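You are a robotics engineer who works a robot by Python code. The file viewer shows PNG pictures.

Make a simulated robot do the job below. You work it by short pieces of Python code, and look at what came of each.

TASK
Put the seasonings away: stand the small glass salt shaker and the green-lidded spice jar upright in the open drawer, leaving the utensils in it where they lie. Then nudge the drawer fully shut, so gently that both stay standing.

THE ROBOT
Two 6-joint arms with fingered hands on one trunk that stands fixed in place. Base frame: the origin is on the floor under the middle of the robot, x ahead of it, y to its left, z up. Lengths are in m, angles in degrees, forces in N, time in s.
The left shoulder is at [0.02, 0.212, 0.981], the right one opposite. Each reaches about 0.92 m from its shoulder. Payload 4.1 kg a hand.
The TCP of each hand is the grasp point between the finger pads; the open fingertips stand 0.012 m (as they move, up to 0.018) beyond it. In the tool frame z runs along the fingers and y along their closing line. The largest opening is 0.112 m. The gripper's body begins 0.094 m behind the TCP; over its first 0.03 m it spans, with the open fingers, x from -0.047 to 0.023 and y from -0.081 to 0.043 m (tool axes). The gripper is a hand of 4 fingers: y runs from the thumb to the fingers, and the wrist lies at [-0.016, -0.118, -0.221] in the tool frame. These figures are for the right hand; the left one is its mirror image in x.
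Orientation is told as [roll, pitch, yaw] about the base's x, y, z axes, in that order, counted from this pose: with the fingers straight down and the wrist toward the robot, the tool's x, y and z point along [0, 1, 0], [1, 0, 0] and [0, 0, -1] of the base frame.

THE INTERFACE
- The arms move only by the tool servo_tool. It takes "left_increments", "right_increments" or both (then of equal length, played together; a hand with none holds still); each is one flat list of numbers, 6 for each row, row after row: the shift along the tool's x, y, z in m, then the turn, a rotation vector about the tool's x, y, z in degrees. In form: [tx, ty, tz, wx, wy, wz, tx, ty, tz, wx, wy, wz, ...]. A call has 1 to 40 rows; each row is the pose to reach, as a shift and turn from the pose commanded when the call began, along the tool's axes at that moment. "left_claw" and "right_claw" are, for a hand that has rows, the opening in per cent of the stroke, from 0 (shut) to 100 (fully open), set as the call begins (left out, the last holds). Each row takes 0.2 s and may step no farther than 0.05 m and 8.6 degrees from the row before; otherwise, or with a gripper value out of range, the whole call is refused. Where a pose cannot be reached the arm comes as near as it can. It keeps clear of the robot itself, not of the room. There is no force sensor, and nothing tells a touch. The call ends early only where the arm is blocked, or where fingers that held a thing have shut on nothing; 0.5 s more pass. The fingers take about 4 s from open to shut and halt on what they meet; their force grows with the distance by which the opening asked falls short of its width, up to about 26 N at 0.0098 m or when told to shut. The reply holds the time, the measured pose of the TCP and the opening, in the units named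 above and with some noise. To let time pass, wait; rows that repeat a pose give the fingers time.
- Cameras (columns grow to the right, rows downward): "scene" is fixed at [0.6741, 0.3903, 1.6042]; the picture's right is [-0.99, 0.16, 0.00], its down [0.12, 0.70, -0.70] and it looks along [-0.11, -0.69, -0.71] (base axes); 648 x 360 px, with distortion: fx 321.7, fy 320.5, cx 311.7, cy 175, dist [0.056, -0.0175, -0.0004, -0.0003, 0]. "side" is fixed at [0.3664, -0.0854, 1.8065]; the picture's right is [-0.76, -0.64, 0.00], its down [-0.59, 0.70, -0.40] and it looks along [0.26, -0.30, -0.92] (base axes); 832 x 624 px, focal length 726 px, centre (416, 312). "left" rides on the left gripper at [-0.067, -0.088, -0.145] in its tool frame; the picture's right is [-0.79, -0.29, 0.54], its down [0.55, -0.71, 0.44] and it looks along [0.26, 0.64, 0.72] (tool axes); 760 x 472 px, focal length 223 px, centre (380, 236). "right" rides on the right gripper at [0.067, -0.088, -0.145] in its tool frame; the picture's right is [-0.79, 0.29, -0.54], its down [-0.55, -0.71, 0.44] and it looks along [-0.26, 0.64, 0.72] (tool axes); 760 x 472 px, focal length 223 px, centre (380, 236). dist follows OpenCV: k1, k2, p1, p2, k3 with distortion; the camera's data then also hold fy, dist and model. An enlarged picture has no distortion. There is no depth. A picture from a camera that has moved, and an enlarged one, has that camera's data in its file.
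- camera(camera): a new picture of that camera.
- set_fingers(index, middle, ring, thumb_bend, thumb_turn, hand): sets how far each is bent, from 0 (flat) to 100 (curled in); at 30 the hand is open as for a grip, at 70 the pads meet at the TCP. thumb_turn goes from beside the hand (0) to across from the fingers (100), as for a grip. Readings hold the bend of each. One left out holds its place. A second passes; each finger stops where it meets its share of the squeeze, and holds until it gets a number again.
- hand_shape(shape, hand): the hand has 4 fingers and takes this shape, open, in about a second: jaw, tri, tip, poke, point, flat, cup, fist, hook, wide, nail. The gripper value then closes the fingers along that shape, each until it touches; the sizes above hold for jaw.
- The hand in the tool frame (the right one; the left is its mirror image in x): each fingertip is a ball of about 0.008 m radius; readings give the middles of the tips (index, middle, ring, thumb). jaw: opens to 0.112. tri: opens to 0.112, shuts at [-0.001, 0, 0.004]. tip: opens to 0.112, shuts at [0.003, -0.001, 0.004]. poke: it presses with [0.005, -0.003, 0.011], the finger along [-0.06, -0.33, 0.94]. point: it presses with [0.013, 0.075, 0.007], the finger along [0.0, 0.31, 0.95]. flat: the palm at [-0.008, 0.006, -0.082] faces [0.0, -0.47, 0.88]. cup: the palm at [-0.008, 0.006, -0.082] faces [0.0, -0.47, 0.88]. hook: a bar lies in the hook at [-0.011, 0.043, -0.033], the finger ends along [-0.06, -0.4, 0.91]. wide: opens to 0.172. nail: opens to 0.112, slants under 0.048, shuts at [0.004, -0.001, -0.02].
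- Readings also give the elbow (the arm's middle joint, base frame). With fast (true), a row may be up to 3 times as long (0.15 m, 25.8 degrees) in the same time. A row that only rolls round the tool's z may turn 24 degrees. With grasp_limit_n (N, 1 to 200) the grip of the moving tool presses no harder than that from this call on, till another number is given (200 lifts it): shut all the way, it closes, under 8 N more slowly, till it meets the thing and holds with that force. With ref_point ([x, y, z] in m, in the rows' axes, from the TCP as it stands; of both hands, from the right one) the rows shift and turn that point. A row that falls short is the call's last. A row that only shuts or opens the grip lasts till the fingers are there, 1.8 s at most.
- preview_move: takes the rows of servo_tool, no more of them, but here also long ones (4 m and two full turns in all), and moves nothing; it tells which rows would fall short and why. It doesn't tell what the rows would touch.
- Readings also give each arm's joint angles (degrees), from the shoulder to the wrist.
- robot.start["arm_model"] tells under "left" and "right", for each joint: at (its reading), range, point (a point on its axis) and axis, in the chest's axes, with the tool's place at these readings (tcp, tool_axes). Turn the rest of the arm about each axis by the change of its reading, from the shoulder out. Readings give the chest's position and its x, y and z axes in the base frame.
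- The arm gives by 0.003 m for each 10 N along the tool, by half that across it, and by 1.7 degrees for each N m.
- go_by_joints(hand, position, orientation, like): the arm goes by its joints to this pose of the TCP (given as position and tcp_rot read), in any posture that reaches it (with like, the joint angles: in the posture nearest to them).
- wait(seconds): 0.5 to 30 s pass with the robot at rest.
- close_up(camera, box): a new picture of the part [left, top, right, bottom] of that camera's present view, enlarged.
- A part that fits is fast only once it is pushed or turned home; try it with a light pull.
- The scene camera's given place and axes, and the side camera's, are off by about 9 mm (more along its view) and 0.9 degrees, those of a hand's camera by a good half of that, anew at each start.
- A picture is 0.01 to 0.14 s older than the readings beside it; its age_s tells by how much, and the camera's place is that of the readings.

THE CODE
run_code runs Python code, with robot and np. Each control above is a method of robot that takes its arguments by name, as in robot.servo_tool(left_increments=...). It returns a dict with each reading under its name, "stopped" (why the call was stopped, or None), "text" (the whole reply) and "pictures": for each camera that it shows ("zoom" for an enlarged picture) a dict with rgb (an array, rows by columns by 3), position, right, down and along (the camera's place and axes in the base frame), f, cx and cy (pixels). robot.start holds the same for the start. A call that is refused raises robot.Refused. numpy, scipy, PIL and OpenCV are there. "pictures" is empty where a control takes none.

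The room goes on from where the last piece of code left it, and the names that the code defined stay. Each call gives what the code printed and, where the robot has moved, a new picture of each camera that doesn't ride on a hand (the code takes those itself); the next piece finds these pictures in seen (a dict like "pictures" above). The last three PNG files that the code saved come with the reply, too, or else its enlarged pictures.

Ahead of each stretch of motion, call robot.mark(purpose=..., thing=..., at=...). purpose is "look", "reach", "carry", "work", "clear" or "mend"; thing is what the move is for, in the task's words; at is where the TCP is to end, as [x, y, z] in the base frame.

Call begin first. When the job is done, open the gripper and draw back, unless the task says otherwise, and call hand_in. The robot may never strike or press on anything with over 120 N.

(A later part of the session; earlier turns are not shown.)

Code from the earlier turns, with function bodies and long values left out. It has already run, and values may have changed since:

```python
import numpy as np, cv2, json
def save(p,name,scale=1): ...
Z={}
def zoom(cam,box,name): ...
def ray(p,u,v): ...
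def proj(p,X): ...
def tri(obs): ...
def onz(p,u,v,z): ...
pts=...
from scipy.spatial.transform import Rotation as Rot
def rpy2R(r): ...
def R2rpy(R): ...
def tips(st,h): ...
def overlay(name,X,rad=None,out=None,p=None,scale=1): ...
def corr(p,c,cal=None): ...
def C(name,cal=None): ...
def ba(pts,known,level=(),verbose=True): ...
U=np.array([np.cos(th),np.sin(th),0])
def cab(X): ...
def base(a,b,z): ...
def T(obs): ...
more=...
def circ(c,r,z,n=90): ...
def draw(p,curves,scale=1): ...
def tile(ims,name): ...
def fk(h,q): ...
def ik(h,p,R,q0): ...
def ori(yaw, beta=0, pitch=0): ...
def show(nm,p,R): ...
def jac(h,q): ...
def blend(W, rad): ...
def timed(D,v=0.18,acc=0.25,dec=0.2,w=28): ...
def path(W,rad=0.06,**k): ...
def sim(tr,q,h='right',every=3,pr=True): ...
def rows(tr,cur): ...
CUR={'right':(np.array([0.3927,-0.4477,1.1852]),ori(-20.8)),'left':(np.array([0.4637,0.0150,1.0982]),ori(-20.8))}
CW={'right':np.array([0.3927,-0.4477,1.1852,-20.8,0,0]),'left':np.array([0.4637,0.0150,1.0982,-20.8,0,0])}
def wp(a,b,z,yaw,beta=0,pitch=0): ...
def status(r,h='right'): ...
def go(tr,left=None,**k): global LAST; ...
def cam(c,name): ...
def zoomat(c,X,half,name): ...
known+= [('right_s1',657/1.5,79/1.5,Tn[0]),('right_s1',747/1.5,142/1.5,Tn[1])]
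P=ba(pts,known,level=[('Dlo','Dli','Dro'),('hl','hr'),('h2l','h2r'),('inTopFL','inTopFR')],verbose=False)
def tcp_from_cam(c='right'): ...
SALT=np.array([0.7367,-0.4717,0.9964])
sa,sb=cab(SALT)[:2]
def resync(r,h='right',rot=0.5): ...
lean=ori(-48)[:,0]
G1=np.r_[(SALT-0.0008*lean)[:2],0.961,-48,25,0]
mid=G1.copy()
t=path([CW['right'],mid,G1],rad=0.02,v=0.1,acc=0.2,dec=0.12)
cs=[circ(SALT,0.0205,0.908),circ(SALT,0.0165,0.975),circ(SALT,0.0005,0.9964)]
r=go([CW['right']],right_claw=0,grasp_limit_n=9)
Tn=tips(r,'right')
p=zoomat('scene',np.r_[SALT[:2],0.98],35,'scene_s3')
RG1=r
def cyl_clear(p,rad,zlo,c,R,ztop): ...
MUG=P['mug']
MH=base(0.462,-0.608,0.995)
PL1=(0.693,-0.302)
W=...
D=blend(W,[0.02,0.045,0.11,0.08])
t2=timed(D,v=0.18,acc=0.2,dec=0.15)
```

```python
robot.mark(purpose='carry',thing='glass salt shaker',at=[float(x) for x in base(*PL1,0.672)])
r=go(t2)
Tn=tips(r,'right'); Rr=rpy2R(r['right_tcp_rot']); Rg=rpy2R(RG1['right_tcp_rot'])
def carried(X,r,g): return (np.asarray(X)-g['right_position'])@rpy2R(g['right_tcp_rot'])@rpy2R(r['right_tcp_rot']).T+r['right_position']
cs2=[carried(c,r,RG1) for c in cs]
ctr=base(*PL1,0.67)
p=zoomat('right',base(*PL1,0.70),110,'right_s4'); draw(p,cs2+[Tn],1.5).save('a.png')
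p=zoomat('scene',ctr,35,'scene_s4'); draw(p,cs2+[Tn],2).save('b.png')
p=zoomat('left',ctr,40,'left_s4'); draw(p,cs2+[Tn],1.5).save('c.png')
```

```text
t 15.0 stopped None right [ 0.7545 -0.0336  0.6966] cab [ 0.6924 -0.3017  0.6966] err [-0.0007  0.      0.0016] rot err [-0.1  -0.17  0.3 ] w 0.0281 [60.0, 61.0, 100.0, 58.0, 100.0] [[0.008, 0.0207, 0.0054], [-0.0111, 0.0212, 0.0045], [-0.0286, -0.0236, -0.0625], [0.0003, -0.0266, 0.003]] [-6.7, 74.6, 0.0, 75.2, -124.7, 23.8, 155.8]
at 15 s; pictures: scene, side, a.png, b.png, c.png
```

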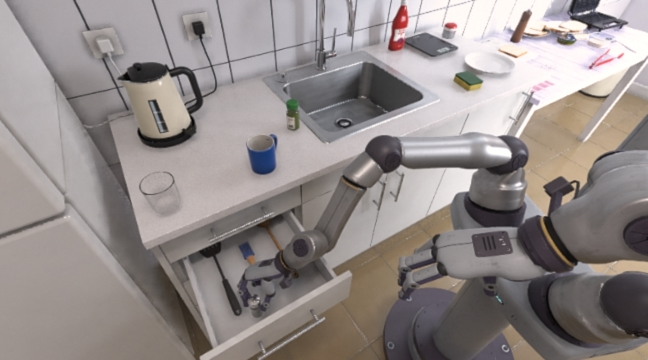

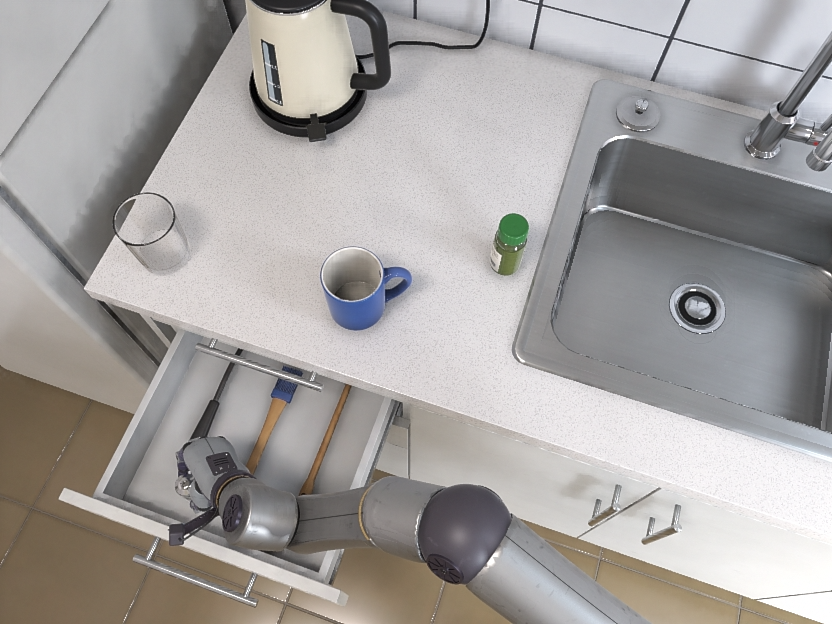

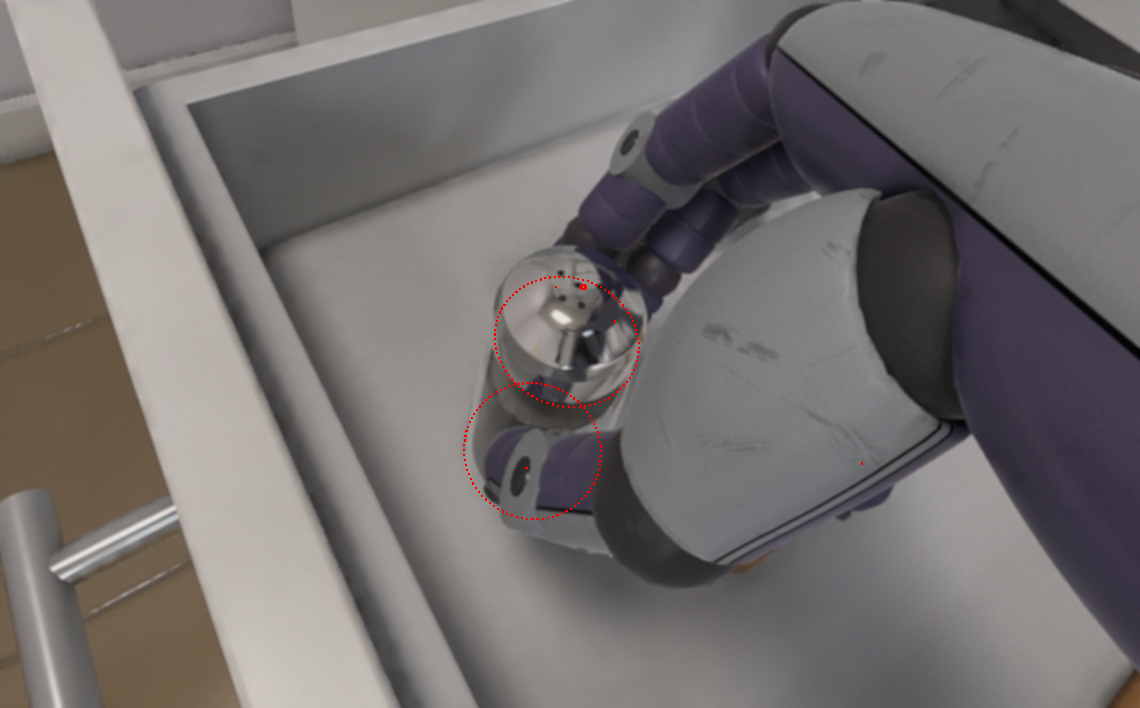

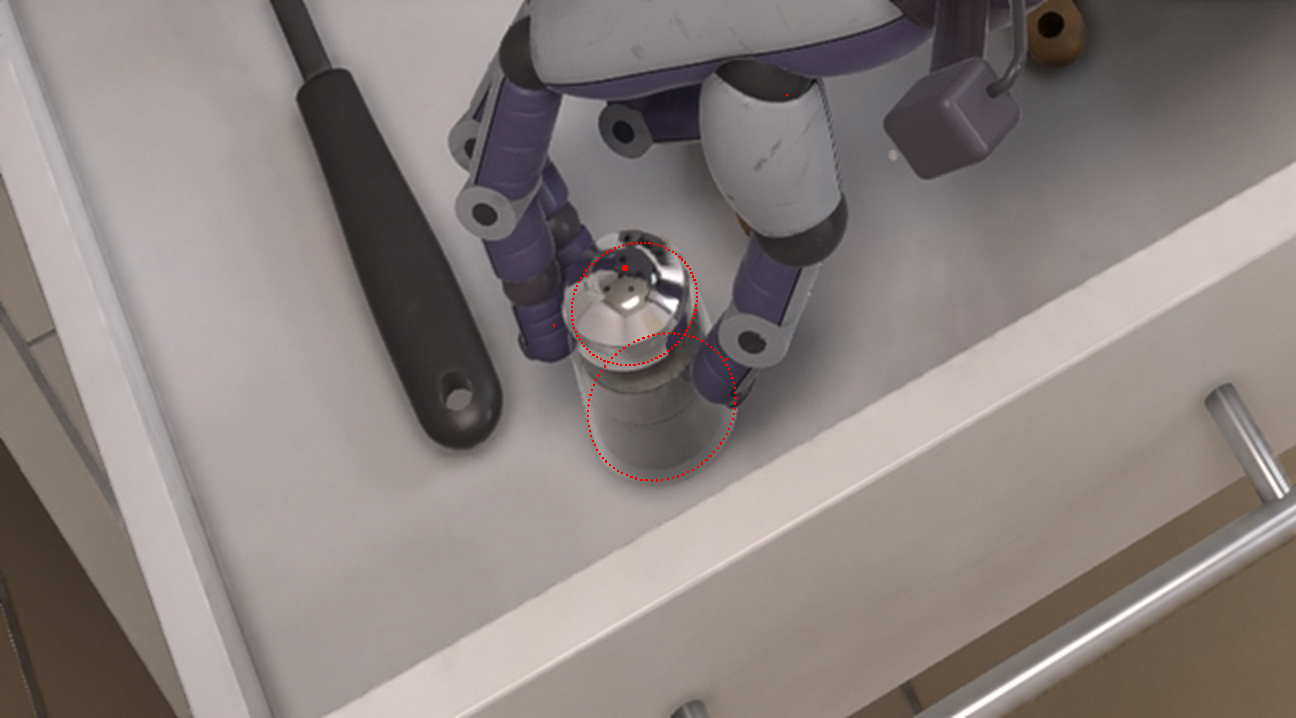

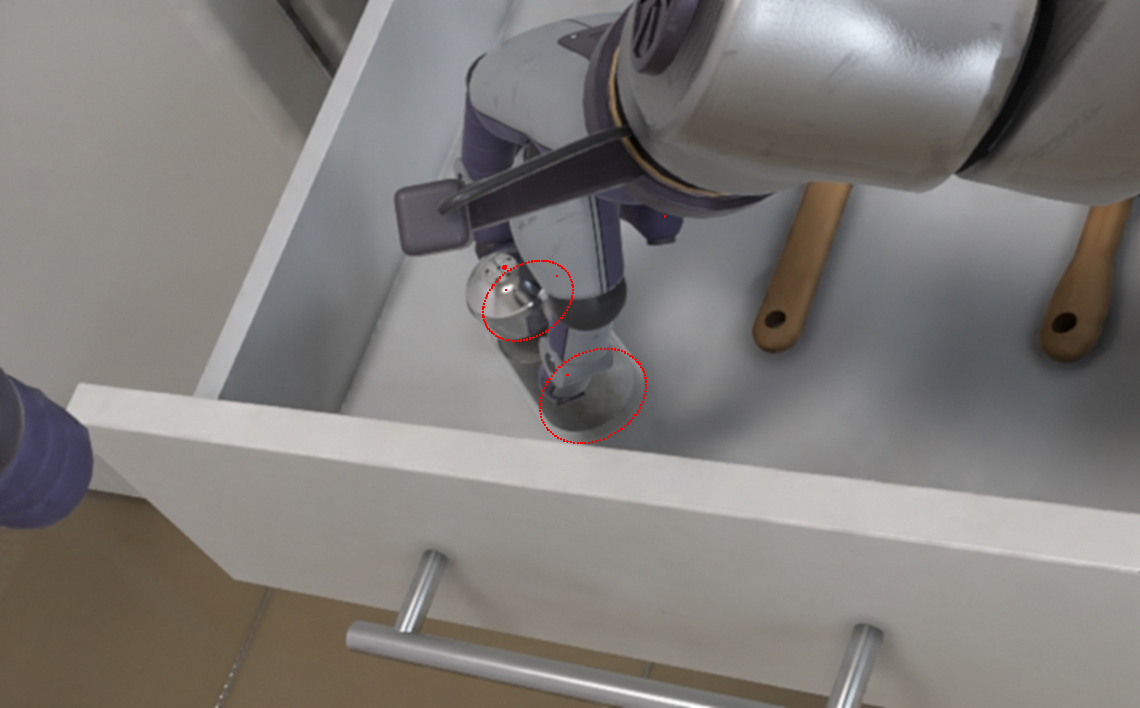

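```python
pts['inTopFL']=more['inTopFL']+[('right_s4',188/1.5,106/1.5)]
pts['floorFL']=[('right_dr',165,174),('right_s4',262/1.5,253/1.5)]
pts['hl']+= [('right_s4',23/1.5,498/1.5),('left_s4',350/1.5,636/1.5)]
pts['B']+=[('left_s4',776/1.5,318/1.5)]; pts['C']+=[('left_s4',1064/1.5,322/1.5),('scene_s4',1051/2,24/2)]; pts['A']+=[('scene_s4',228,195)]
pts['Dli']+=[('left_s4',78/1.5,383/1.5)]
pts['salt']+=[('right_s2',615/1.5,246/1.5)]
known+=[('scene_s4',546/2,330/2,Tn[0]),('scene_s4',722/2,372/2,Tn[3])]
P=ba(pts,known,level=[('Dlo','Dli','Dro'),('hl','hr'),('h2l','h2r'),('inTopFL','inTopFR')],verbose=False)
print()
for k in P: print(k,P[k],cab(P[k]))
def onplane(p,u,v,n,d):
    o,dd=ray(p,u,v); return o+dd*(d-o@n)/(dd@n)
aw=cab(P['inTopFL'])[0]
for u,v in [(300,234),(450,180),(600,124)]: print(cab(onplane(C('right_s4'),u/1.5,v/1.5,U,aw)))
for u,v in [(188,106),(380,53),(560,2)]: print(cab(onplane(C('right_s4'),u/1.5,v/1.5,U,aw)))
```

```text
scene [ 0.0021 -0.0009  0.0263] [0.5811 0.5818 0.217 ]
 side [-0.0014 -0.0026 -0.0017] [0.6783 0.5446 0.1761]
 left [-0.0035  0.0018 -0.0024] [-0.272   0.1606  0.0646]
 right [ 0.0016 -0.0015  0.0041] [-0.0029 -0.2591  0.0036]
A [ 0.8107 -0.051   0.6337] [ 0.7386 -0.3381  0.6337]
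B [ 0.7209 -0.0944  0.6311] [ 0.6392 -0.3465  0.6311]
C [ 0.6307 -0.1352  0.6328] [ 0.5404 -0.3522  0.6328]
Dlo [0.8791 0.1007 0.7294] [ 0.8568 -0.221   0.7294]
Dli [0.8852 0.0855 0.7294] [ 0.857  -0.2374  0.7294]
Dro [ 0.4746 -0.0544  0.7295] [ 0.4236 -0.2209  0.7295]
counter [ 0.9934 -0.1342  0.9076] [ 0.8793 -0.4813  0.9076]
jar [ 0.573  -0.5366  1.0124] [ 0.3427 -0.7063  1.0124]
salt [ 0.7356 -0.4717  0.9972] [ 0.5177 -0.704   0.9972]
mug [ 0.688  -0.3549  1.0045] [ 0.5151 -0.5778  1.0045]
hl [0.7561 0.0963 0.6604] [ 0.7404 -0.1811  0.6604]
hr [0.5708 0.0241 0.6604] [ 0.5415 -0.182   0.6604]
h2l [ 0.8635 -0.1843  0.8042] [ 0.7401 -0.4814  0.8042]
h2r [ 0.6777 -0.2563  0.8041] [ 0.5409 -0.4821  0.8041]
inTopFL [0.8501 0.059  0.6976] [ 0.8148 -0.2495  0.6976]
inTopFR [ 0.5248 -0.0662  0.6976] [ 0.4662 -0.2498  0.6976]
frontBotR [ 0.4728 -0.0535  0.587 ] [ 0.4223 -0.2194  0.587 ]
floorFL [0.8397 0.0488 0.6367] [ 0.8014 -0.2553  0.6367]
[ 0.8148 -0.2719  0.622 ]
[ 0.8148 -0.3366  0.6208]
[ 0.8148 -0.4166  0.6209]
[ 0.8148 -0.249   0.6977]
[ 0.8148 -0.3085  0.6981]
[ 0.8148 -0.3797  0.6992]
at 15 s; pictures: none, as the robot has not moved
```

```python
def hand_zoom(name,box=[310,210,450,350]):
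    Z[name]=robot.close_up(camera='right',box=box)['pictures']['zoom']; return Z[name]
pa=hand_zoom('right_h0')
t=path([CW['right'],wp(*PL1,0.6705,-30,25)],v=0.04,acc=0.1,dec=0.04)
r=go(t)
pb=hand_zoom('right_h1')
tile([draw(pa,[],1.5).crop((300,100,850,708)),draw(pb,[],1.5).crop((300,100,850,708))],'a.png')
def shift(pa,pb,box):
    a=cv2.cvtColor(np.asarray(pa['rgb']).astype(np.uint8),cv2.COLOR_RGB2GRAY); b=cv2.cvtColor(np.asarray(pb['rgb']).astype(np.uint8),cv2.COLOR_RGB2GRAY)
    x0,y0,x1,y1=box; m=cv2.matchTemplate(b[y0-30:y1+30,x0-30:x1+30],a[y0:y1,x0:x1],cv2.TM_CCOEFF_NORMED); _,s,_,l=cv2.minMaxLoc(m); return l[0]-30,l[1]-30,round(s,2)
u,v=proj(C('right_h1'),carried(SALT,r,RG1)).astype(int); print(u,v,shift(pa,pb,(u-35,v-25,u+35,v+35)))
cs2=[carried(c,r,RG1) for c in cs]
p=zoomat('scene',ctr,30,'scene_s5'); draw(p,[],2).save('b.png')
p=zoomat('left',ctr,40,'left_s5'); draw(p,[],1.5).save('c.png')
```

```text
t 16.6 stopped None right [ 0.7561 -0.0344  0.6732] cab [ 0.6936 -0.3031  0.6732] err [ 0.0009 -0.0008  0.0027] rot err [-0.11 -0.4   0.3 ] w 0.0284 [60.0, 61.0, 100.0, 58.0, 100.0] [[0.008, 0.0207, 0.0054], [-0.0111, 0.0212, 0.0045], [-0.0286, -0.0236, -0.0625], [0.001, -0.0253, 0.0027]] [-5.5, 77.5, 0.0, 72.8, -127.9, 23.7, 158.2]
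391 168 (2, 0, 0.99)
at 17 s; pictures: scene, side, a.png, b.png, c.png
```

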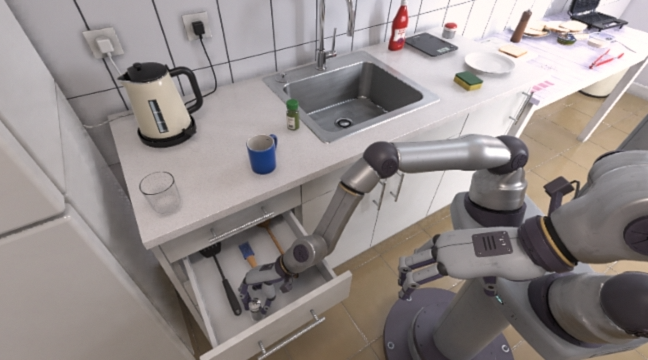

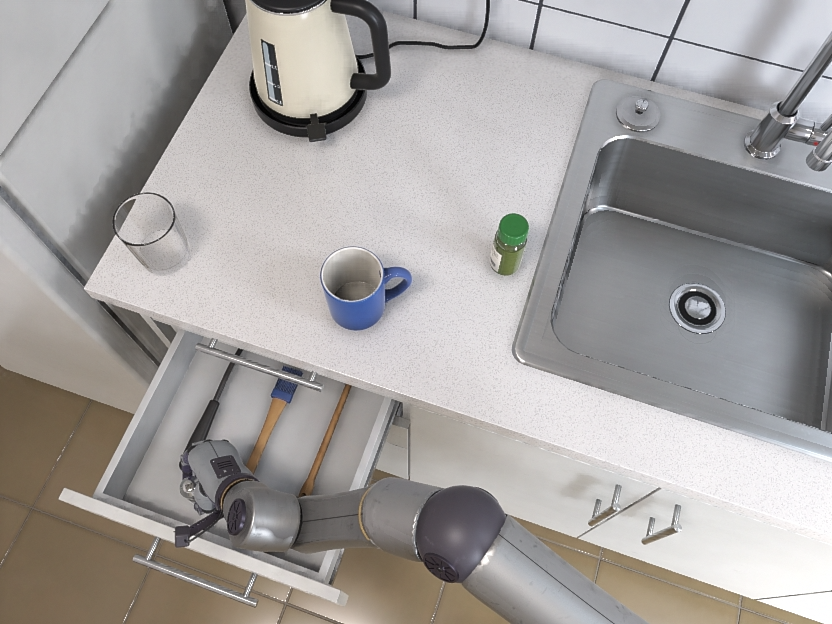

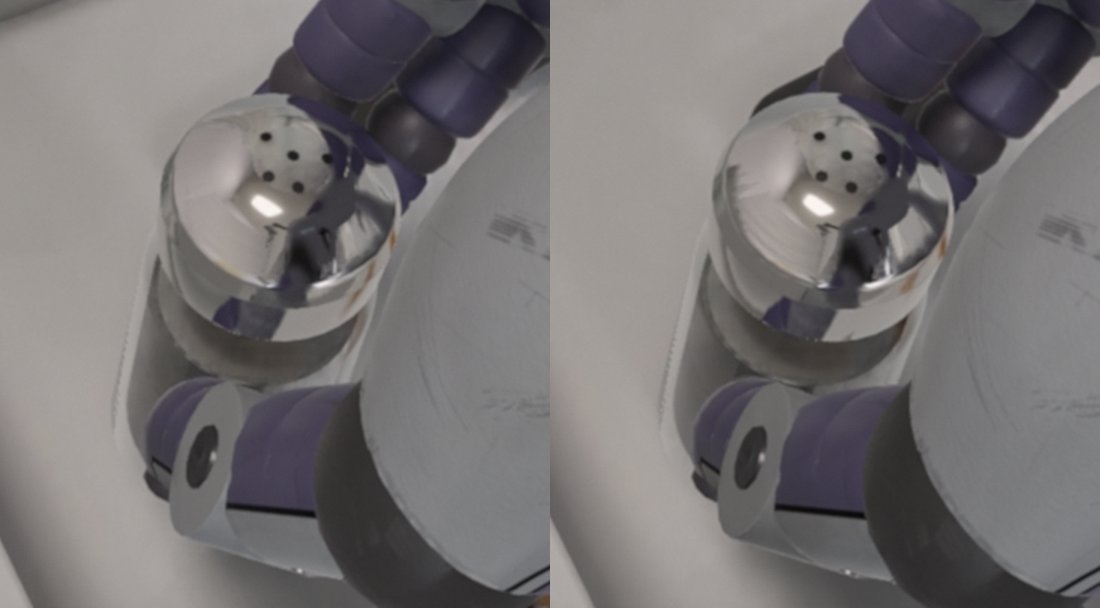

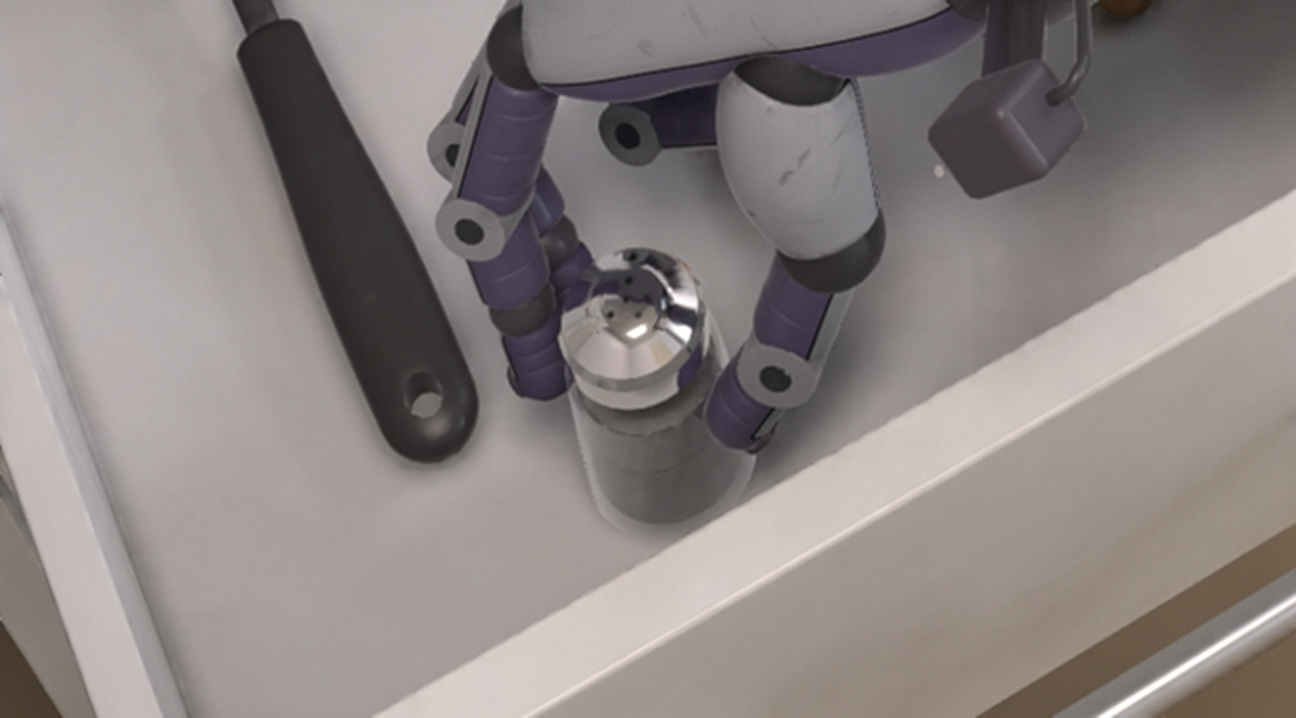

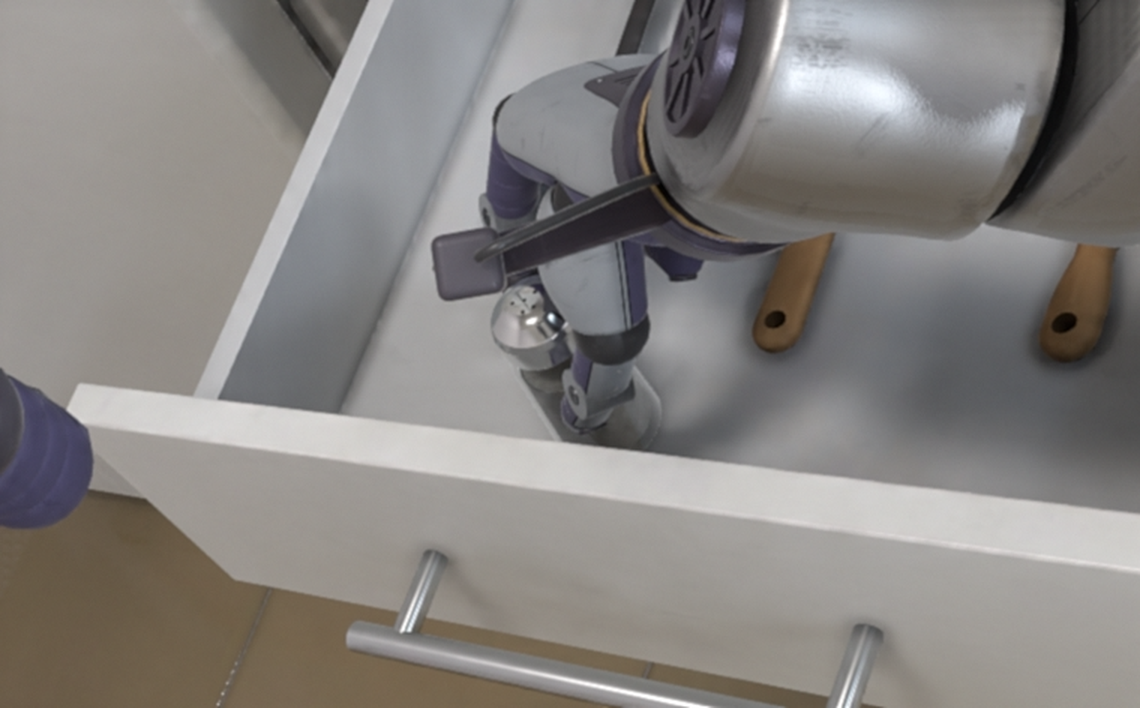

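```python
RP1=r
robot.mark(purpose='clear',thing='glass salt shaker',at=[float(x) for x in base(*PL1,0.76)])
r=go([CW['right']],right_claw=53)
JAR=np.array([0.5734,-0.5367,1.012]); ja,jb=cab(JAR)[:2]; PL2=(0.585,-0.302)
W=[CW['right'],wp(PL1[0]-0.004,PL1[1]-0.003,0.76,-30,25),wp(0.665,-0.315,0.90,-30,24),wp(0.56,-0.40,1.09,-33,21),wp(ja,jb,1.11,-42,18),wp(ja,jb,1.045,-42,18)]
t3=path(W,[0.03,0.06,0.1,0.05],v=0.2,acc=0.2,dec=0.2)
q=sim(t3,r['right_joint angles'])
G2=wp(ja,jb,0.972,-42,18)
q=sim(path([t3[-1],G2]),q,every=9)
t4=path([G2,wp(ja,jb,1.10,-42,18),wp(0.53,-0.35,1.06,-26,18),wp(*PL2,0.86,-20,18),wp(*PL2,0.684,-20,18)],[0.05,0.11,0.08])
q=sim(t4,q)
p=zoomat('scene',ctr,30,'scene_s6'); draw(p,[],2).save('b.png')
pb=hand_zoom('right_h2',[280,190,480,380]); draw(pb,[],1.5).save('a.png')
```

```text
t 18.1 stopped None right [ 0.7563 -0.0333  0.6705] cab [ 0.6941 -0.3021  0.6705] err [0.0011 0.0003 0.    ] rot err [-0.1  -0.17  0.3 ] w 0.0599 [48.0, 49.0, 94.0, 49.0, 100.0] [[0.0101, 0.0374, 0.0056], [-0.0112, 0.0369, 0.0037], [-0.0269, -0.0224, -0.0457], [0.0005, -0.0385, 0.004]] [-5.4, 77.8, 0.0, 72.7, -127.8, 23.7, 158.1]
0 [ 0.693 -0.302  0.674] [-30.  25.   0.] [  -6.   77.    0.   73. -126.   24.  157.] e 0.0 dq 1.4 sv 0.157 [[0.37, -0.32, 0.98], [0.53, -0.28, 0.87]]
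3 [ 0.69  -0.304  0.733] [-30.  25.   0.] [  -8.   70.    0.   78. -119.   24.  151.] e 0.0 dq 3.9 sv 0.149 [[0.37, -0.32, 1.04], [0.53, -0.28, 0.93]]
6 [ 0.674 -0.311  0.846] [-30.  24.   0.] [-13.  57.   0.  85. -98.  25. 133.] e 0.0 dq 8.5 sv 0.131 [[0.34, -0.31, 1.13], [0.52, -0.29, 1.04]]
9 [ 0.635 -0.339  0.954] [-31.  23.   0.] [-17.  44.   0.  87. -74.  30. 109.] e 0.0 dq 7.1 sv 0.142 [[0.29, -0.3, 1.21], [0.48, -0.31, 1.15]]
12 [ 0.579 -0.387  1.047] [-33.  22.   0.] [-18.  33.   0.  85. -57.  38.  89.] e 0.0 dq 6.2 sv 0.183 [[0.24, -0.32, 1.28], [0.43, -0.35, 1.25]]
15 [ 0.511 -0.469  1.094] [-35.  20.   0.] [-12.  24.   0.  85. -48.  42.  75.] e 0.0 dq 4.3 sv 0.205 [[0.18, -0.36, 1.31], [0.37, -0.42, 1.3]]
18 [ 0.442 -0.566  1.101] [-38.  19.   0.] [ -2.  19.   0.  83. -40.  42.  60.] e 0.0 dq 5.5 sv 0.208 [[0.14, -0.4, 1.32], [0.3, -0.51, 1.3]]
21 [ 0.374 -0.663  1.107] [-41.  18.   0.] [ 10.  19.   0.  72. -28.  46.  41.] e 0.0 dq 6.5 sv 0.211 [[0.11, -0.45, 1.32], [0.24, -0.6, 1.31]]
24 [ 0.343 -0.707  1.061] [-42.  18.   0.] [ 18.  20.   0.  75. -24.  39.  36.] e 0.0 dq 3.8 sv 0.202 [[0.1, -0.48, 1.3], [0.21, -0.64, 1.27]]
26 [ 0.343 -0.707  1.045] [-42.  18.   0.] [ 18.  20.   0.  78. -25.  36.  37.] e 0.0 dq 0.8 sv 0.194 [[0.1, -0.48, 1.29], [0.21, -0.64, 1.25]]
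rows 27 max dq 8.8
0 [ 0.343 -0.707  1.04 ] [-42.  18.   0.] [ 19.  20.   0.  79. -25.  35.  37.] e 0.0 dq 0.9 sv 0.191 [[0.1, -0.48, 1.29], [0.21, -0.64, 1.25]]
5 [ 0.343 -0.707  0.972] [-42.  18.   0.] [ 22.  22.   0.  90. -33.  22.  45.] e 0.0 dq 0.7 sv 0.124 [[0.1, -0.49, 1.26], [0.21, -0.64, 1.18]]
rows 6 max dq 4.1
0 [ 0.343 -0.707  0.977] [-42.  18.   0.] [ 22.  22.   0.  89. -32.  23.  44.] e 0.0 dq 0.9 sv 0.13 [[0.1, -0.49, 1.26], [0.21, -0.64, 1.18]]
3 [ 0.343 -0.707  1.048] [-42.  18.   0.] [ 18.  20.   0.  77. -25.  36.  36.] e 0.0 dq 6.3 sv 0.195 [[0.1, -0.48, 1.29], [0.21, -0.64, 1.25]]
6 [ 0.378 -0.641  1.093] [-39.  18.   0.] [  9.  17.   0.  80. -31.  41.  45.] e 0.0 dq 5.6 sv 0.21 [[0.1, -0.44, 1.32], [0.25, -0.58, 1.3]]
9 [ 0.426 -0.547  1.082] [-35.  18.   0.] [ -2.  16.   0.  92. -43.  38.  62.] e 0.0 dq 5.5 sv 0.2 [[0.12, -0.4, 1.32], [0.29, -0.5, 1.29]]
12 [ 0.475 -0.454  1.072] [-31.  18.   0.] [-12.  19.   0.  97. -52.  37.  76.] e 0.0 dq 4.3 sv 0.198 [[0.15, -0.36, 1.31], [0.34, -0.41, 1.28]]
15 [ 0.524 -0.368  1.038] [-26.  18.   0.] [-19.  25.   0. 100. -61.  34.  89.] e 0.0 dq 5.1 sv 0.182 [[0.19, -0.32, 1.29], [0.38, -0.34, 1.24]]
18 [ 0.56  -0.324  0.951] [-23.  18.   0.] [-17.  34.   0. 105. -84.  26. 112.] e 0.0 dq 9.8 sv 0.14 [[0.23, -0.31, 1.24], [0.42, -0.3, 1.16]]
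21 [ 0.581 -0.305  0.849] [-20.  18.   0.] [ -10.   45.    0.  106. -116.   23.  140.] e 0.0 dq 10.5 sv 0.151 [[0.28, -0.33, 1.17], [0.44, -0.29, 1.05]]
24 [ 0.585 -0.302  0.745] [-20.  18.   0.] [  -4.   57.    0.  103. -140.   26.  160.] e 0.0 dq 6.4 sv 0.206 [[0.31, -0.35, 1.09], [0.44, -0.29, 0.95]]
27 [ 0.585 -0.302  0.688] [-20.  18.   0.] [  -1.   64.    0.  100. -148.   29.  166.] e 0.0 dq 1.4 sv 0.238 [[0.32, -0.36, 1.04], [0.44, -0.29, 0.89]]
28 [ 0.585 -0.302  0.684] [-20.  18.   0.] [  -1.   64.    0.  100. -149.   29.  167.] e 0.0 dq 0.5 sv 0.24 [[0.32, -0.36, 1.03], [0.44, -0.29, 0.89]]
rows 29 max dq 11.0
at 18 s; pictures: scene, side, b.png, a.png
```

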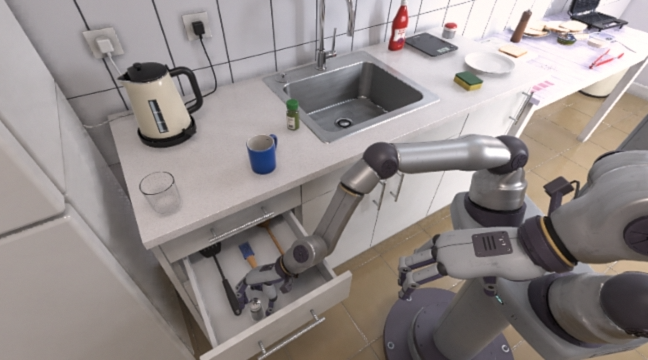

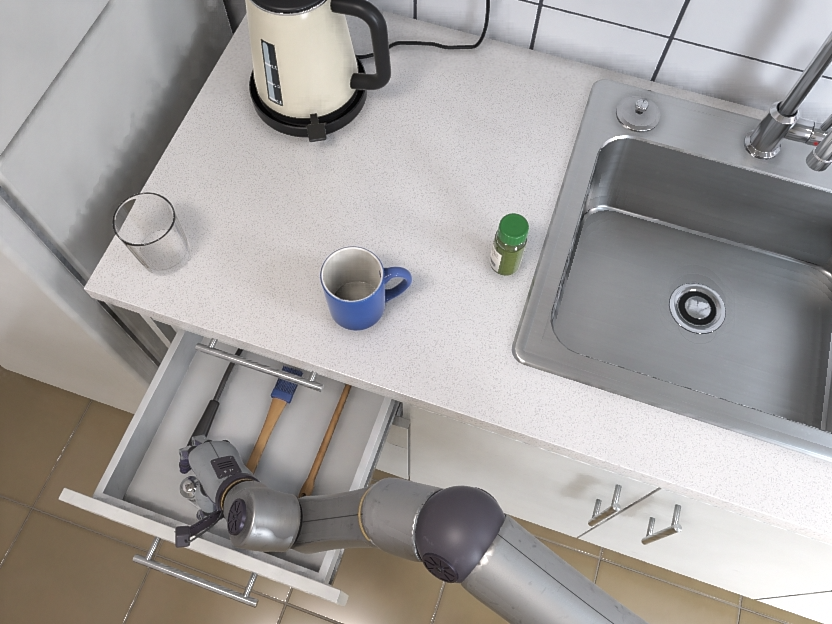

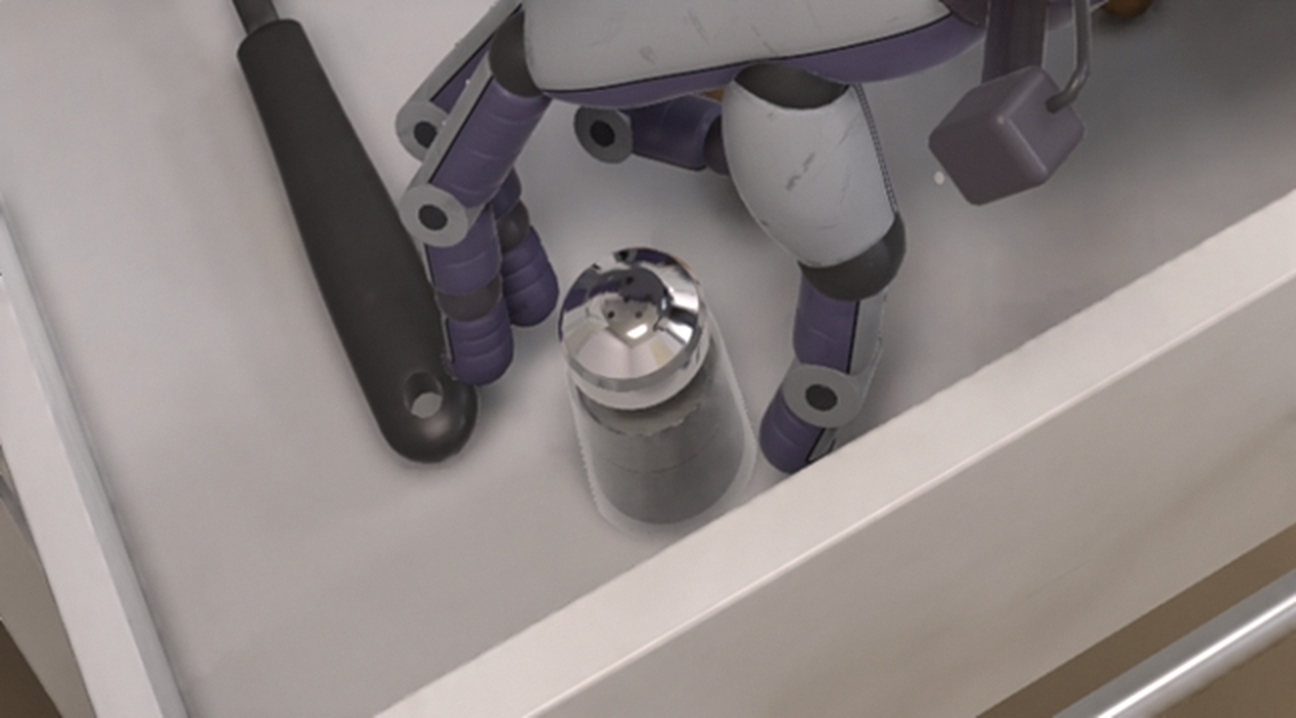

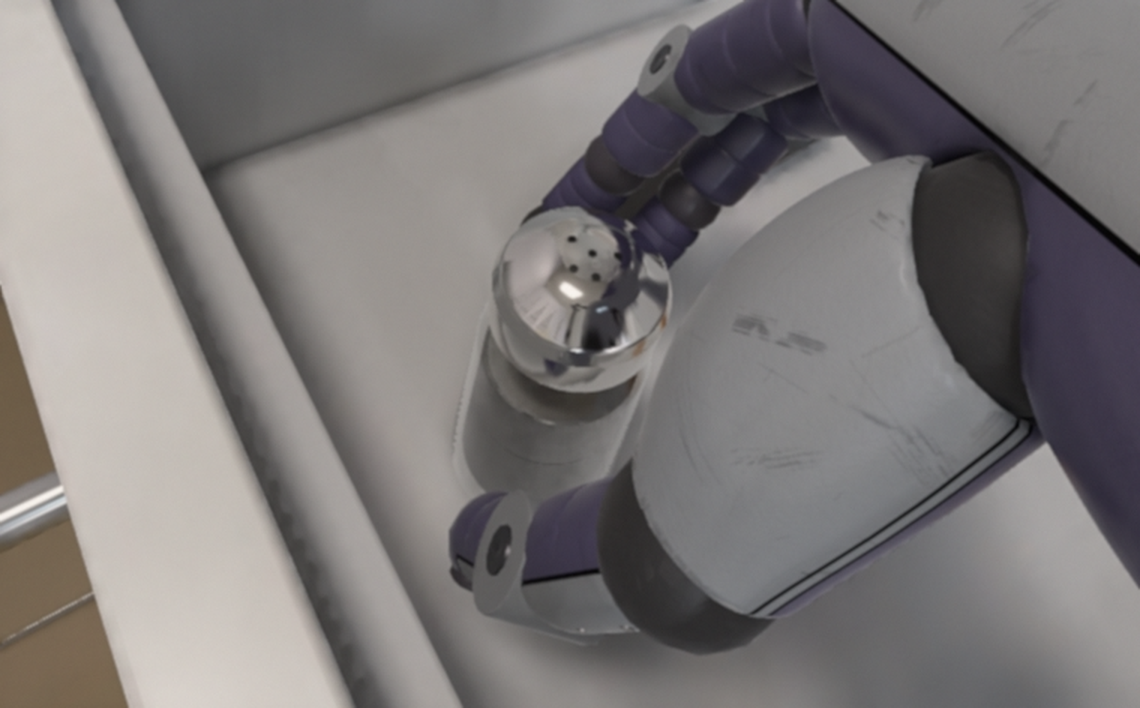

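```python
qn=np.array(r['right_joint angles'])
for b in (10,14):
    for y in (-20,-28,-35):
        q,e=ik('right',base(*PL2,0.684),ori(y,b),qn); print(b,y,q.round(0),round(e,3))
for y,b,pt in ((-35,0,30),(-35,-20,30),(-45,-10,35),(-30,-30,30),(-45,0,45),(-35,-25,45),(-50,0,25)):
    q=qn
    for bb in (-0.16,-0.25,-0.35,-0.45,-0.51):
        q,e=ik('right',base(0.62,bb,0.69),ori(y,b,pt),q); print((y,b,pt),cab(ori(y,b,pt)[:,2]).round(2),bb,q.round(0),round(e,3),round(np.linalg.svd(jac('right',q))[1][-1],3),cab(fk('right',q)[2][4:6]).round(2).tolist())
```

```text
10 -20 [  -6.   65.    0.   99. -131.   32.  150.] 0.0
10 -28 [  -9.   66.    0.   99. -123.   37.  151.] 0.0
10 -35 [ -11.   67.    0.   98. -115.   40.  153.] 0.0
14 -20 [  -4.   64.    0.   99. -140.   30.  158.] 0.0
14 -28 [  -6.   65.    0.  100. -131.   36.  159.] 0.0
14 -35 [  -9.   66.    0.  100. -124.   39.  161.] 0.0
(-35, 0, 30) [ 0.28 -0.41 -0.87] -0.16 [ -35.   90.    0.   76. -102.   76.  149.] 0.0 0.281 [[0.37, -0.08, 0.96], [0.49, 0.01, 0.82]]
(-35, 0, 30) [ 0.28 -0.41 -0.87] -0.25 [ -24.   84.    0.   85. -113.   75.  153.] 0.0 0.327 [[0.37, -0.17, 0.97], [0.49, -0.08, 0.82]]
(-35, 0, 30) [ 0.28 -0.41 -0.87] -0.35 [ -13.   80.    0.   88. -125.   72.  153.] 0.0 0.353 [[0.37, -0.26, 0.97], [0.49, -0.18, 0.82]]
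(-35, 0, 30) [ 0.28 -0.41 -0.87] -0.45 [  -2.   77.    0.   85. -134.   66.  150.] 0.0 0.353 [[0.36, -0.34, 0.96], [0.49, -0.28, 0.82]]
(-35, 0, 30) [ 0.28 -0.41 -0.87] -0.51 [   4.   76.    0.   80. -138.   60.  147.] 0.0 0.339 [[0.34, -0.38, 0.96], [0.49, -0.34, 0.82]]
(-35, -20, 30) [-0.02 -0.58 -0.81] -0.16 [-38. 112.   0.  25. -85.  88. 106.] 0.028 0.0 [[0.37, -0.03, 0.87], [0.54, 0.04, 0.82]]
(-35, -20, 30) [-0.02 -0.58 -0.81] -0.25 [-30. 113.   0.  19. -90.  85. 100.] 0.057 0.036 [[0.38, -0.09, 0.86], [0.57, -0.04, 0.81]]
(-35, -20, 30) [-0.02 -0.58 -0.81] -0.35 [-21. 110.   0.  19. -95.  80.  98.] 0.113 0.036 [[0.39, -0.16, 0.85], [0.59, -0.13, 0.81]]
(-35, -20, 30) [-0.02 -0.58 -0.81] -0.45 [-11. 107.   0.  19. -99.  73.  95.] 0.123 0.035 [[0.39, -0.23, 0.85], [0.59, -0.24, 0.81]]
(-35, -20, 30) [-0.02 -0.58 -0.81] -0.51 [  -6.  105.    0.   19. -102.   67.   94.] 0.104 0.034 [[0.39, -0.28, 0.85], [0.58, -0.3, 0.81]]
(-45, -10, 35) [ 0.07 -0.59 -0.81] -0.16 [-38. 113.   0.  25. -87.  90. 118.] 0.035 0.0 [[0.36, -0.03, 0.86], [0.54, 0.05, 0.81]]
(-45, -10, 35) [ 0.07 -0.59 -0.81] -0.25 [-30. 114.   0.  19. -92.  88. 112.] 0.052 0.036 [[0.38, -0.08, 0.85], [0.56, -0.03, 0.8]]
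(-45, -10, 35) [ 0.07 -0.59 -0.81] -0.35 [-20. 111.   0.  19. -97.  83. 110.] 0.111 0.036 [[0.39, -0.15, 0.84], [0.58, -0.13, 0.8]]
(-45, -10, 35) [ 0.07 -0.59 -0.81] -0.45 [ -11.  108.    0.   19. -102.   76.  108.] 0.123 0.034 [[0.39, -0.23, 0.84], [0.59, -0.23, 0.8]]
(-45, -10, 35) [ 0.07 -0.59 -0.81] -0.51 [  -5.  106.    0.   19. -105.   70.  107.] 0.107 0.033 [[0.39, -0.27, 0.84], [0.58, -0.29, 0.8]]
(-30, -30, 30) [-0.12 -0.65 -0.75] -0.16 [-38. 112.   0.  25. -87.  89. 100.] 0.091 0.0 [[0.36, -0.03, 0.87], [0.54, 0.05, 0.81]]
(-30, -30, 30) [-0.12 -0.65 -0.75] -0.25 [-30. 111.   0.  25. -92.  87.  97.] 0.001 0.0 [[0.38, -0.09, 0.86], [0.57, -0.03, 0.8]]
(-30, -30, 30) [-0.12 -0.65 -0.75] -0.35 [ -20.   97.    0.   52. -101.   82.  110.] 0.0 0.159 [[0.4, -0.18, 0.9], [0.57, -0.13, 0.8]]
(-30, -30, 30) [-0.12 -0.65 -0.75] -0.45 [ -10.   93.    0.   53. -109.   77.  110.] 0.0 0.175 [[0.4, -0.26, 0.91], [0.57, -0.23, 0.8]]
(-30, -30, 30) [-0.12 -0.65 -0.75] -0.51 [  -5.   93.    0.   49. -113.   72.  107.] 0.0 0.154 [[0.39, -0.3, 0.9], [0.57, -0.29, 0.8]]
(-45, 0, 45) [ 0.29 -0.65 -0.71] -0.16 [ -37.  107.    0.   48. -100.   92.  141.] 0.0 0.14 [[0.36, -0.04, 0.87], [0.51, 0.05, 0.76]]
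(-45, 0, 45) [ 0.29 -0.65 -0.71] -0.25 [ -27.   98.    0.   66. -109.   91.  150.] 0.0 0.248 [[0.38, -0.12, 0.9], [0.51, -0.04, 0.76]]
(-45, 0, 45) [ 0.29 -0.65 -0.71] -0.35 [ -16.   92.    0.   73. -119.   89.  153.] 0.0 0.301 [[0.38, -0.21, 0.9], [0.51, -0.14, 0.76]]
(-45, 0, 45) [ 0.29 -0.65 -0.71] -0.45 [  -5.   88.    0.   73. -130.   84.  151.] 0.0 0.318 [[0.37, -0.3, 0.9], [0.51, -0.24, 0.76]]
(-45, 0, 45) [ 0.29 -0.65 -0.71] -0.51 [   1.   87.    0.   69. -135.   79.  149.] 0.0 0.309 [[0.36, -0.34, 0.9], [0.51, -0.3, 0.76]]
(-35, -25, 45) [ 0.01 -0.77 -0.64] -0.16 [-38. 116.   0.  25. -98.  95. 112.] 0.126 0.0 [[0.35, -0.03, 0.83], [0.52, 0.06, 0.77]]
(-35, -25, 45) [ 0.01 -0.77 -0.64] -0.25 [ -29.  115.    0.   25. -103.   93.  111.] 0.032 0.0 [[0.37, -0.08, 0.82], [0.55, -0.02, 0.76]]
(-35, -25, 45) [ 0.01 -0.77 -0.64] -0.35 [ -19.  104.    0.   44. -110.   91.  121.] 0.0 0.122 [[0.39, -0.17, 0.85], [0.56, -0.12, 0.75]]
(-35, -25, 45) [ 0.01 -0.77 -0.64] -0.45 [  -9.   99.    0.   48. -119.   86.  123.] 0.0 0.155 [[0.39, -0.25, 0.86], [0.56, -0.22, 0.75]]
(-35, -25, 45) [ 0.01 -0.77 -0.64] -0.51 [  -3.   99.    0.   44. -123.   81.  120.] 0.0 0.135 [[0.38, -0.3, 0.85], [0.56, -0.28, 0.75]]
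(-50, 0, 25) [ 0.14 -0.4  -0.91] -0.16 [-38.  98.   0.  51. -82.  81. 136.] 0.0 0.15 [[0.38, -0.05, 0.94], [0.54, 0.02, 0.84]]
(-50, 0, 25) [ 0.14 -0.4  -0.91] -0.25 [-28.  89.   0.  67. -91.  76. 142.] 0.0 0.229 [[0.39, -0.13, 0.96], [0.54, -0.07, 0.84]]
(-50, 0, 25) [ 0.14 -0.4  -0.91] -0.35 [ -18.   84.    0.   73. -102.   72.  144.] 0.0 0.262 [[0.39, -0.22, 0.97], [0.54, -0.17, 0.84]]
(-50, 0, 25) [ 0.14 -0.4  -0.91] -0.45 [  -8.   81.    0.   72. -110.   67.  141.] 0.0 0.26 [[0.38, -0.3, 0.96], [0.54, -0.27, 0.84]]
(-50, 0, 25) [ 0.14 -0.4  -0.91] -0.51 [  -2.   81.    0.   67. -113.   63.  137.] 0.0 0.243 [[0.37, -0.34, 0.95], [0.54, -0.33, 0.84]]
at 18 s; pictures: none, as the robot has not moved
```

```python
W=[CW['right'],wp(PL1[0]-0.004,PL1[1]-0.003,0.76,-30,25),wp(0.665,-0.315,0.90,-30,23),wp(0.55,-0.40,1.08,-33,19),wp(ja,jb,1.10,-42,14),wp(ja,jb,1.045,-42,14)]
t3=path(W,[0.03,0.06,0.1,0.045],v=0.2,acc=0.2,dec=0.2)
q=sim(t3,r['right_joint angles'],every=4)
robot.mark(purpose='reach',thing='green-lidded spice jar',at=[float(JAR[0]),float(JAR[1]),0.972])
r=go(t3)
cj=[circ(JAR,0.0215,0.910),circ(JAR,0.019,1.011),circ(JAR,0.019,0.994)]
Tn=tips(r,'right')
p=zoomat('right',np.r_[JAR[:2],1.0],70,'right_j1'); draw(p,cj+[Tn],1.5).save('a.png')
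p=zoomat('scene',np.r_[JAR[:2],1.02],40,'scene_j1'); draw(p,cj+[Tn],2).save('b.png')
```

```text
0 [ 0.693 -0.302  0.674] [-30.  25.   0.] [  -6.   77.    0.   73. -126.   24.  157.] e 0.0 dq 1.4 sv 0.157 [[0.37, -0.32, 0.98], [0.53, -0.28, 0.87]]
4 [ 0.687 -0.306  0.766] [-30.  25.   0.] [ -10.   66.    0.   81. -114.   24.  147.] e 0.0 dq 5.7 sv 0.142 [[0.36, -0.31, 1.06], [0.53, -0.28, 0.96]]
8 [ 0.652 -0.325  0.915] [-30.  23.   0.] [-17.  49.   0.  86. -80.  29. 115.] e 0.0 dq 7.6 sv 0.137 [[0.31, -0.3, 1.19], [0.5, -0.3, 1.11]]
12 [ 0.575 -0.384  1.036] [-32.  20.   0.] [-18.  33.   0.  87. -59.  38.  91.] e 0.0 dq 5.8 sv 0.186 [[0.24, -0.32, 1.28], [0.43, -0.34, 1.24]]
16 [ 0.485 -0.497  1.086] [-36.  17.   0.] [-10.  22.   0.  87. -49.  43.  73.] e 0.0 dq 4.2 sv 0.211 [[0.17, -0.37, 1.31], [0.35, -0.44, 1.29]]
20 [ 0.397 -0.626  1.095] [-40.  15.   0.] [  5.  19.   0.  79. -37.  44.  51.] e 0.0 dq 6.0 sv 0.212 [[0.12, -0.43, 1.32], [0.27, -0.56, 1.3]]
24 [ 0.343 -0.706  1.06 ] [-42.  14.   0.] [ 16.  21.   0.  75. -30.  41.  39.] e 0.0 dq 3.5 sv 0.201 [[0.11, -0.47, 1.3], [0.23, -0.63, 1.27]]
26 [ 0.343 -0.707  1.045] [-42.  14.   0.] [ 17.  21.   0.  78. -31.  38.  40.] e 0.0 dq 0.7 sv 0.194 [[0.11, -0.48, 1.29], [0.23, -0.63, 1.26]]
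rows 27 max dq 9.0
t 24.0 stopped None right [ 0.5731 -0.5365  1.0458] cab [ 0.3428 -0.7062  1.0458] err [-0.0003  0.0002  0.0008] rot err [ 0.15 -0.13 -0.1 ] w 0.0595 [48.0, 49.0, 94.0, 49.0, 100.0] [[0.0101, 0.0374, 0.0056], [-0.0112, 0.0369, 0.0037], [-0.0271, -0.021, -0.0455], [0.0012, -0.038, 0.0036]] [17.2, 20.7, 0.0, 77.9, -30.9, 37.8, 40.1]
at 24 s; pictures: scene, side, a.png, b.png
```

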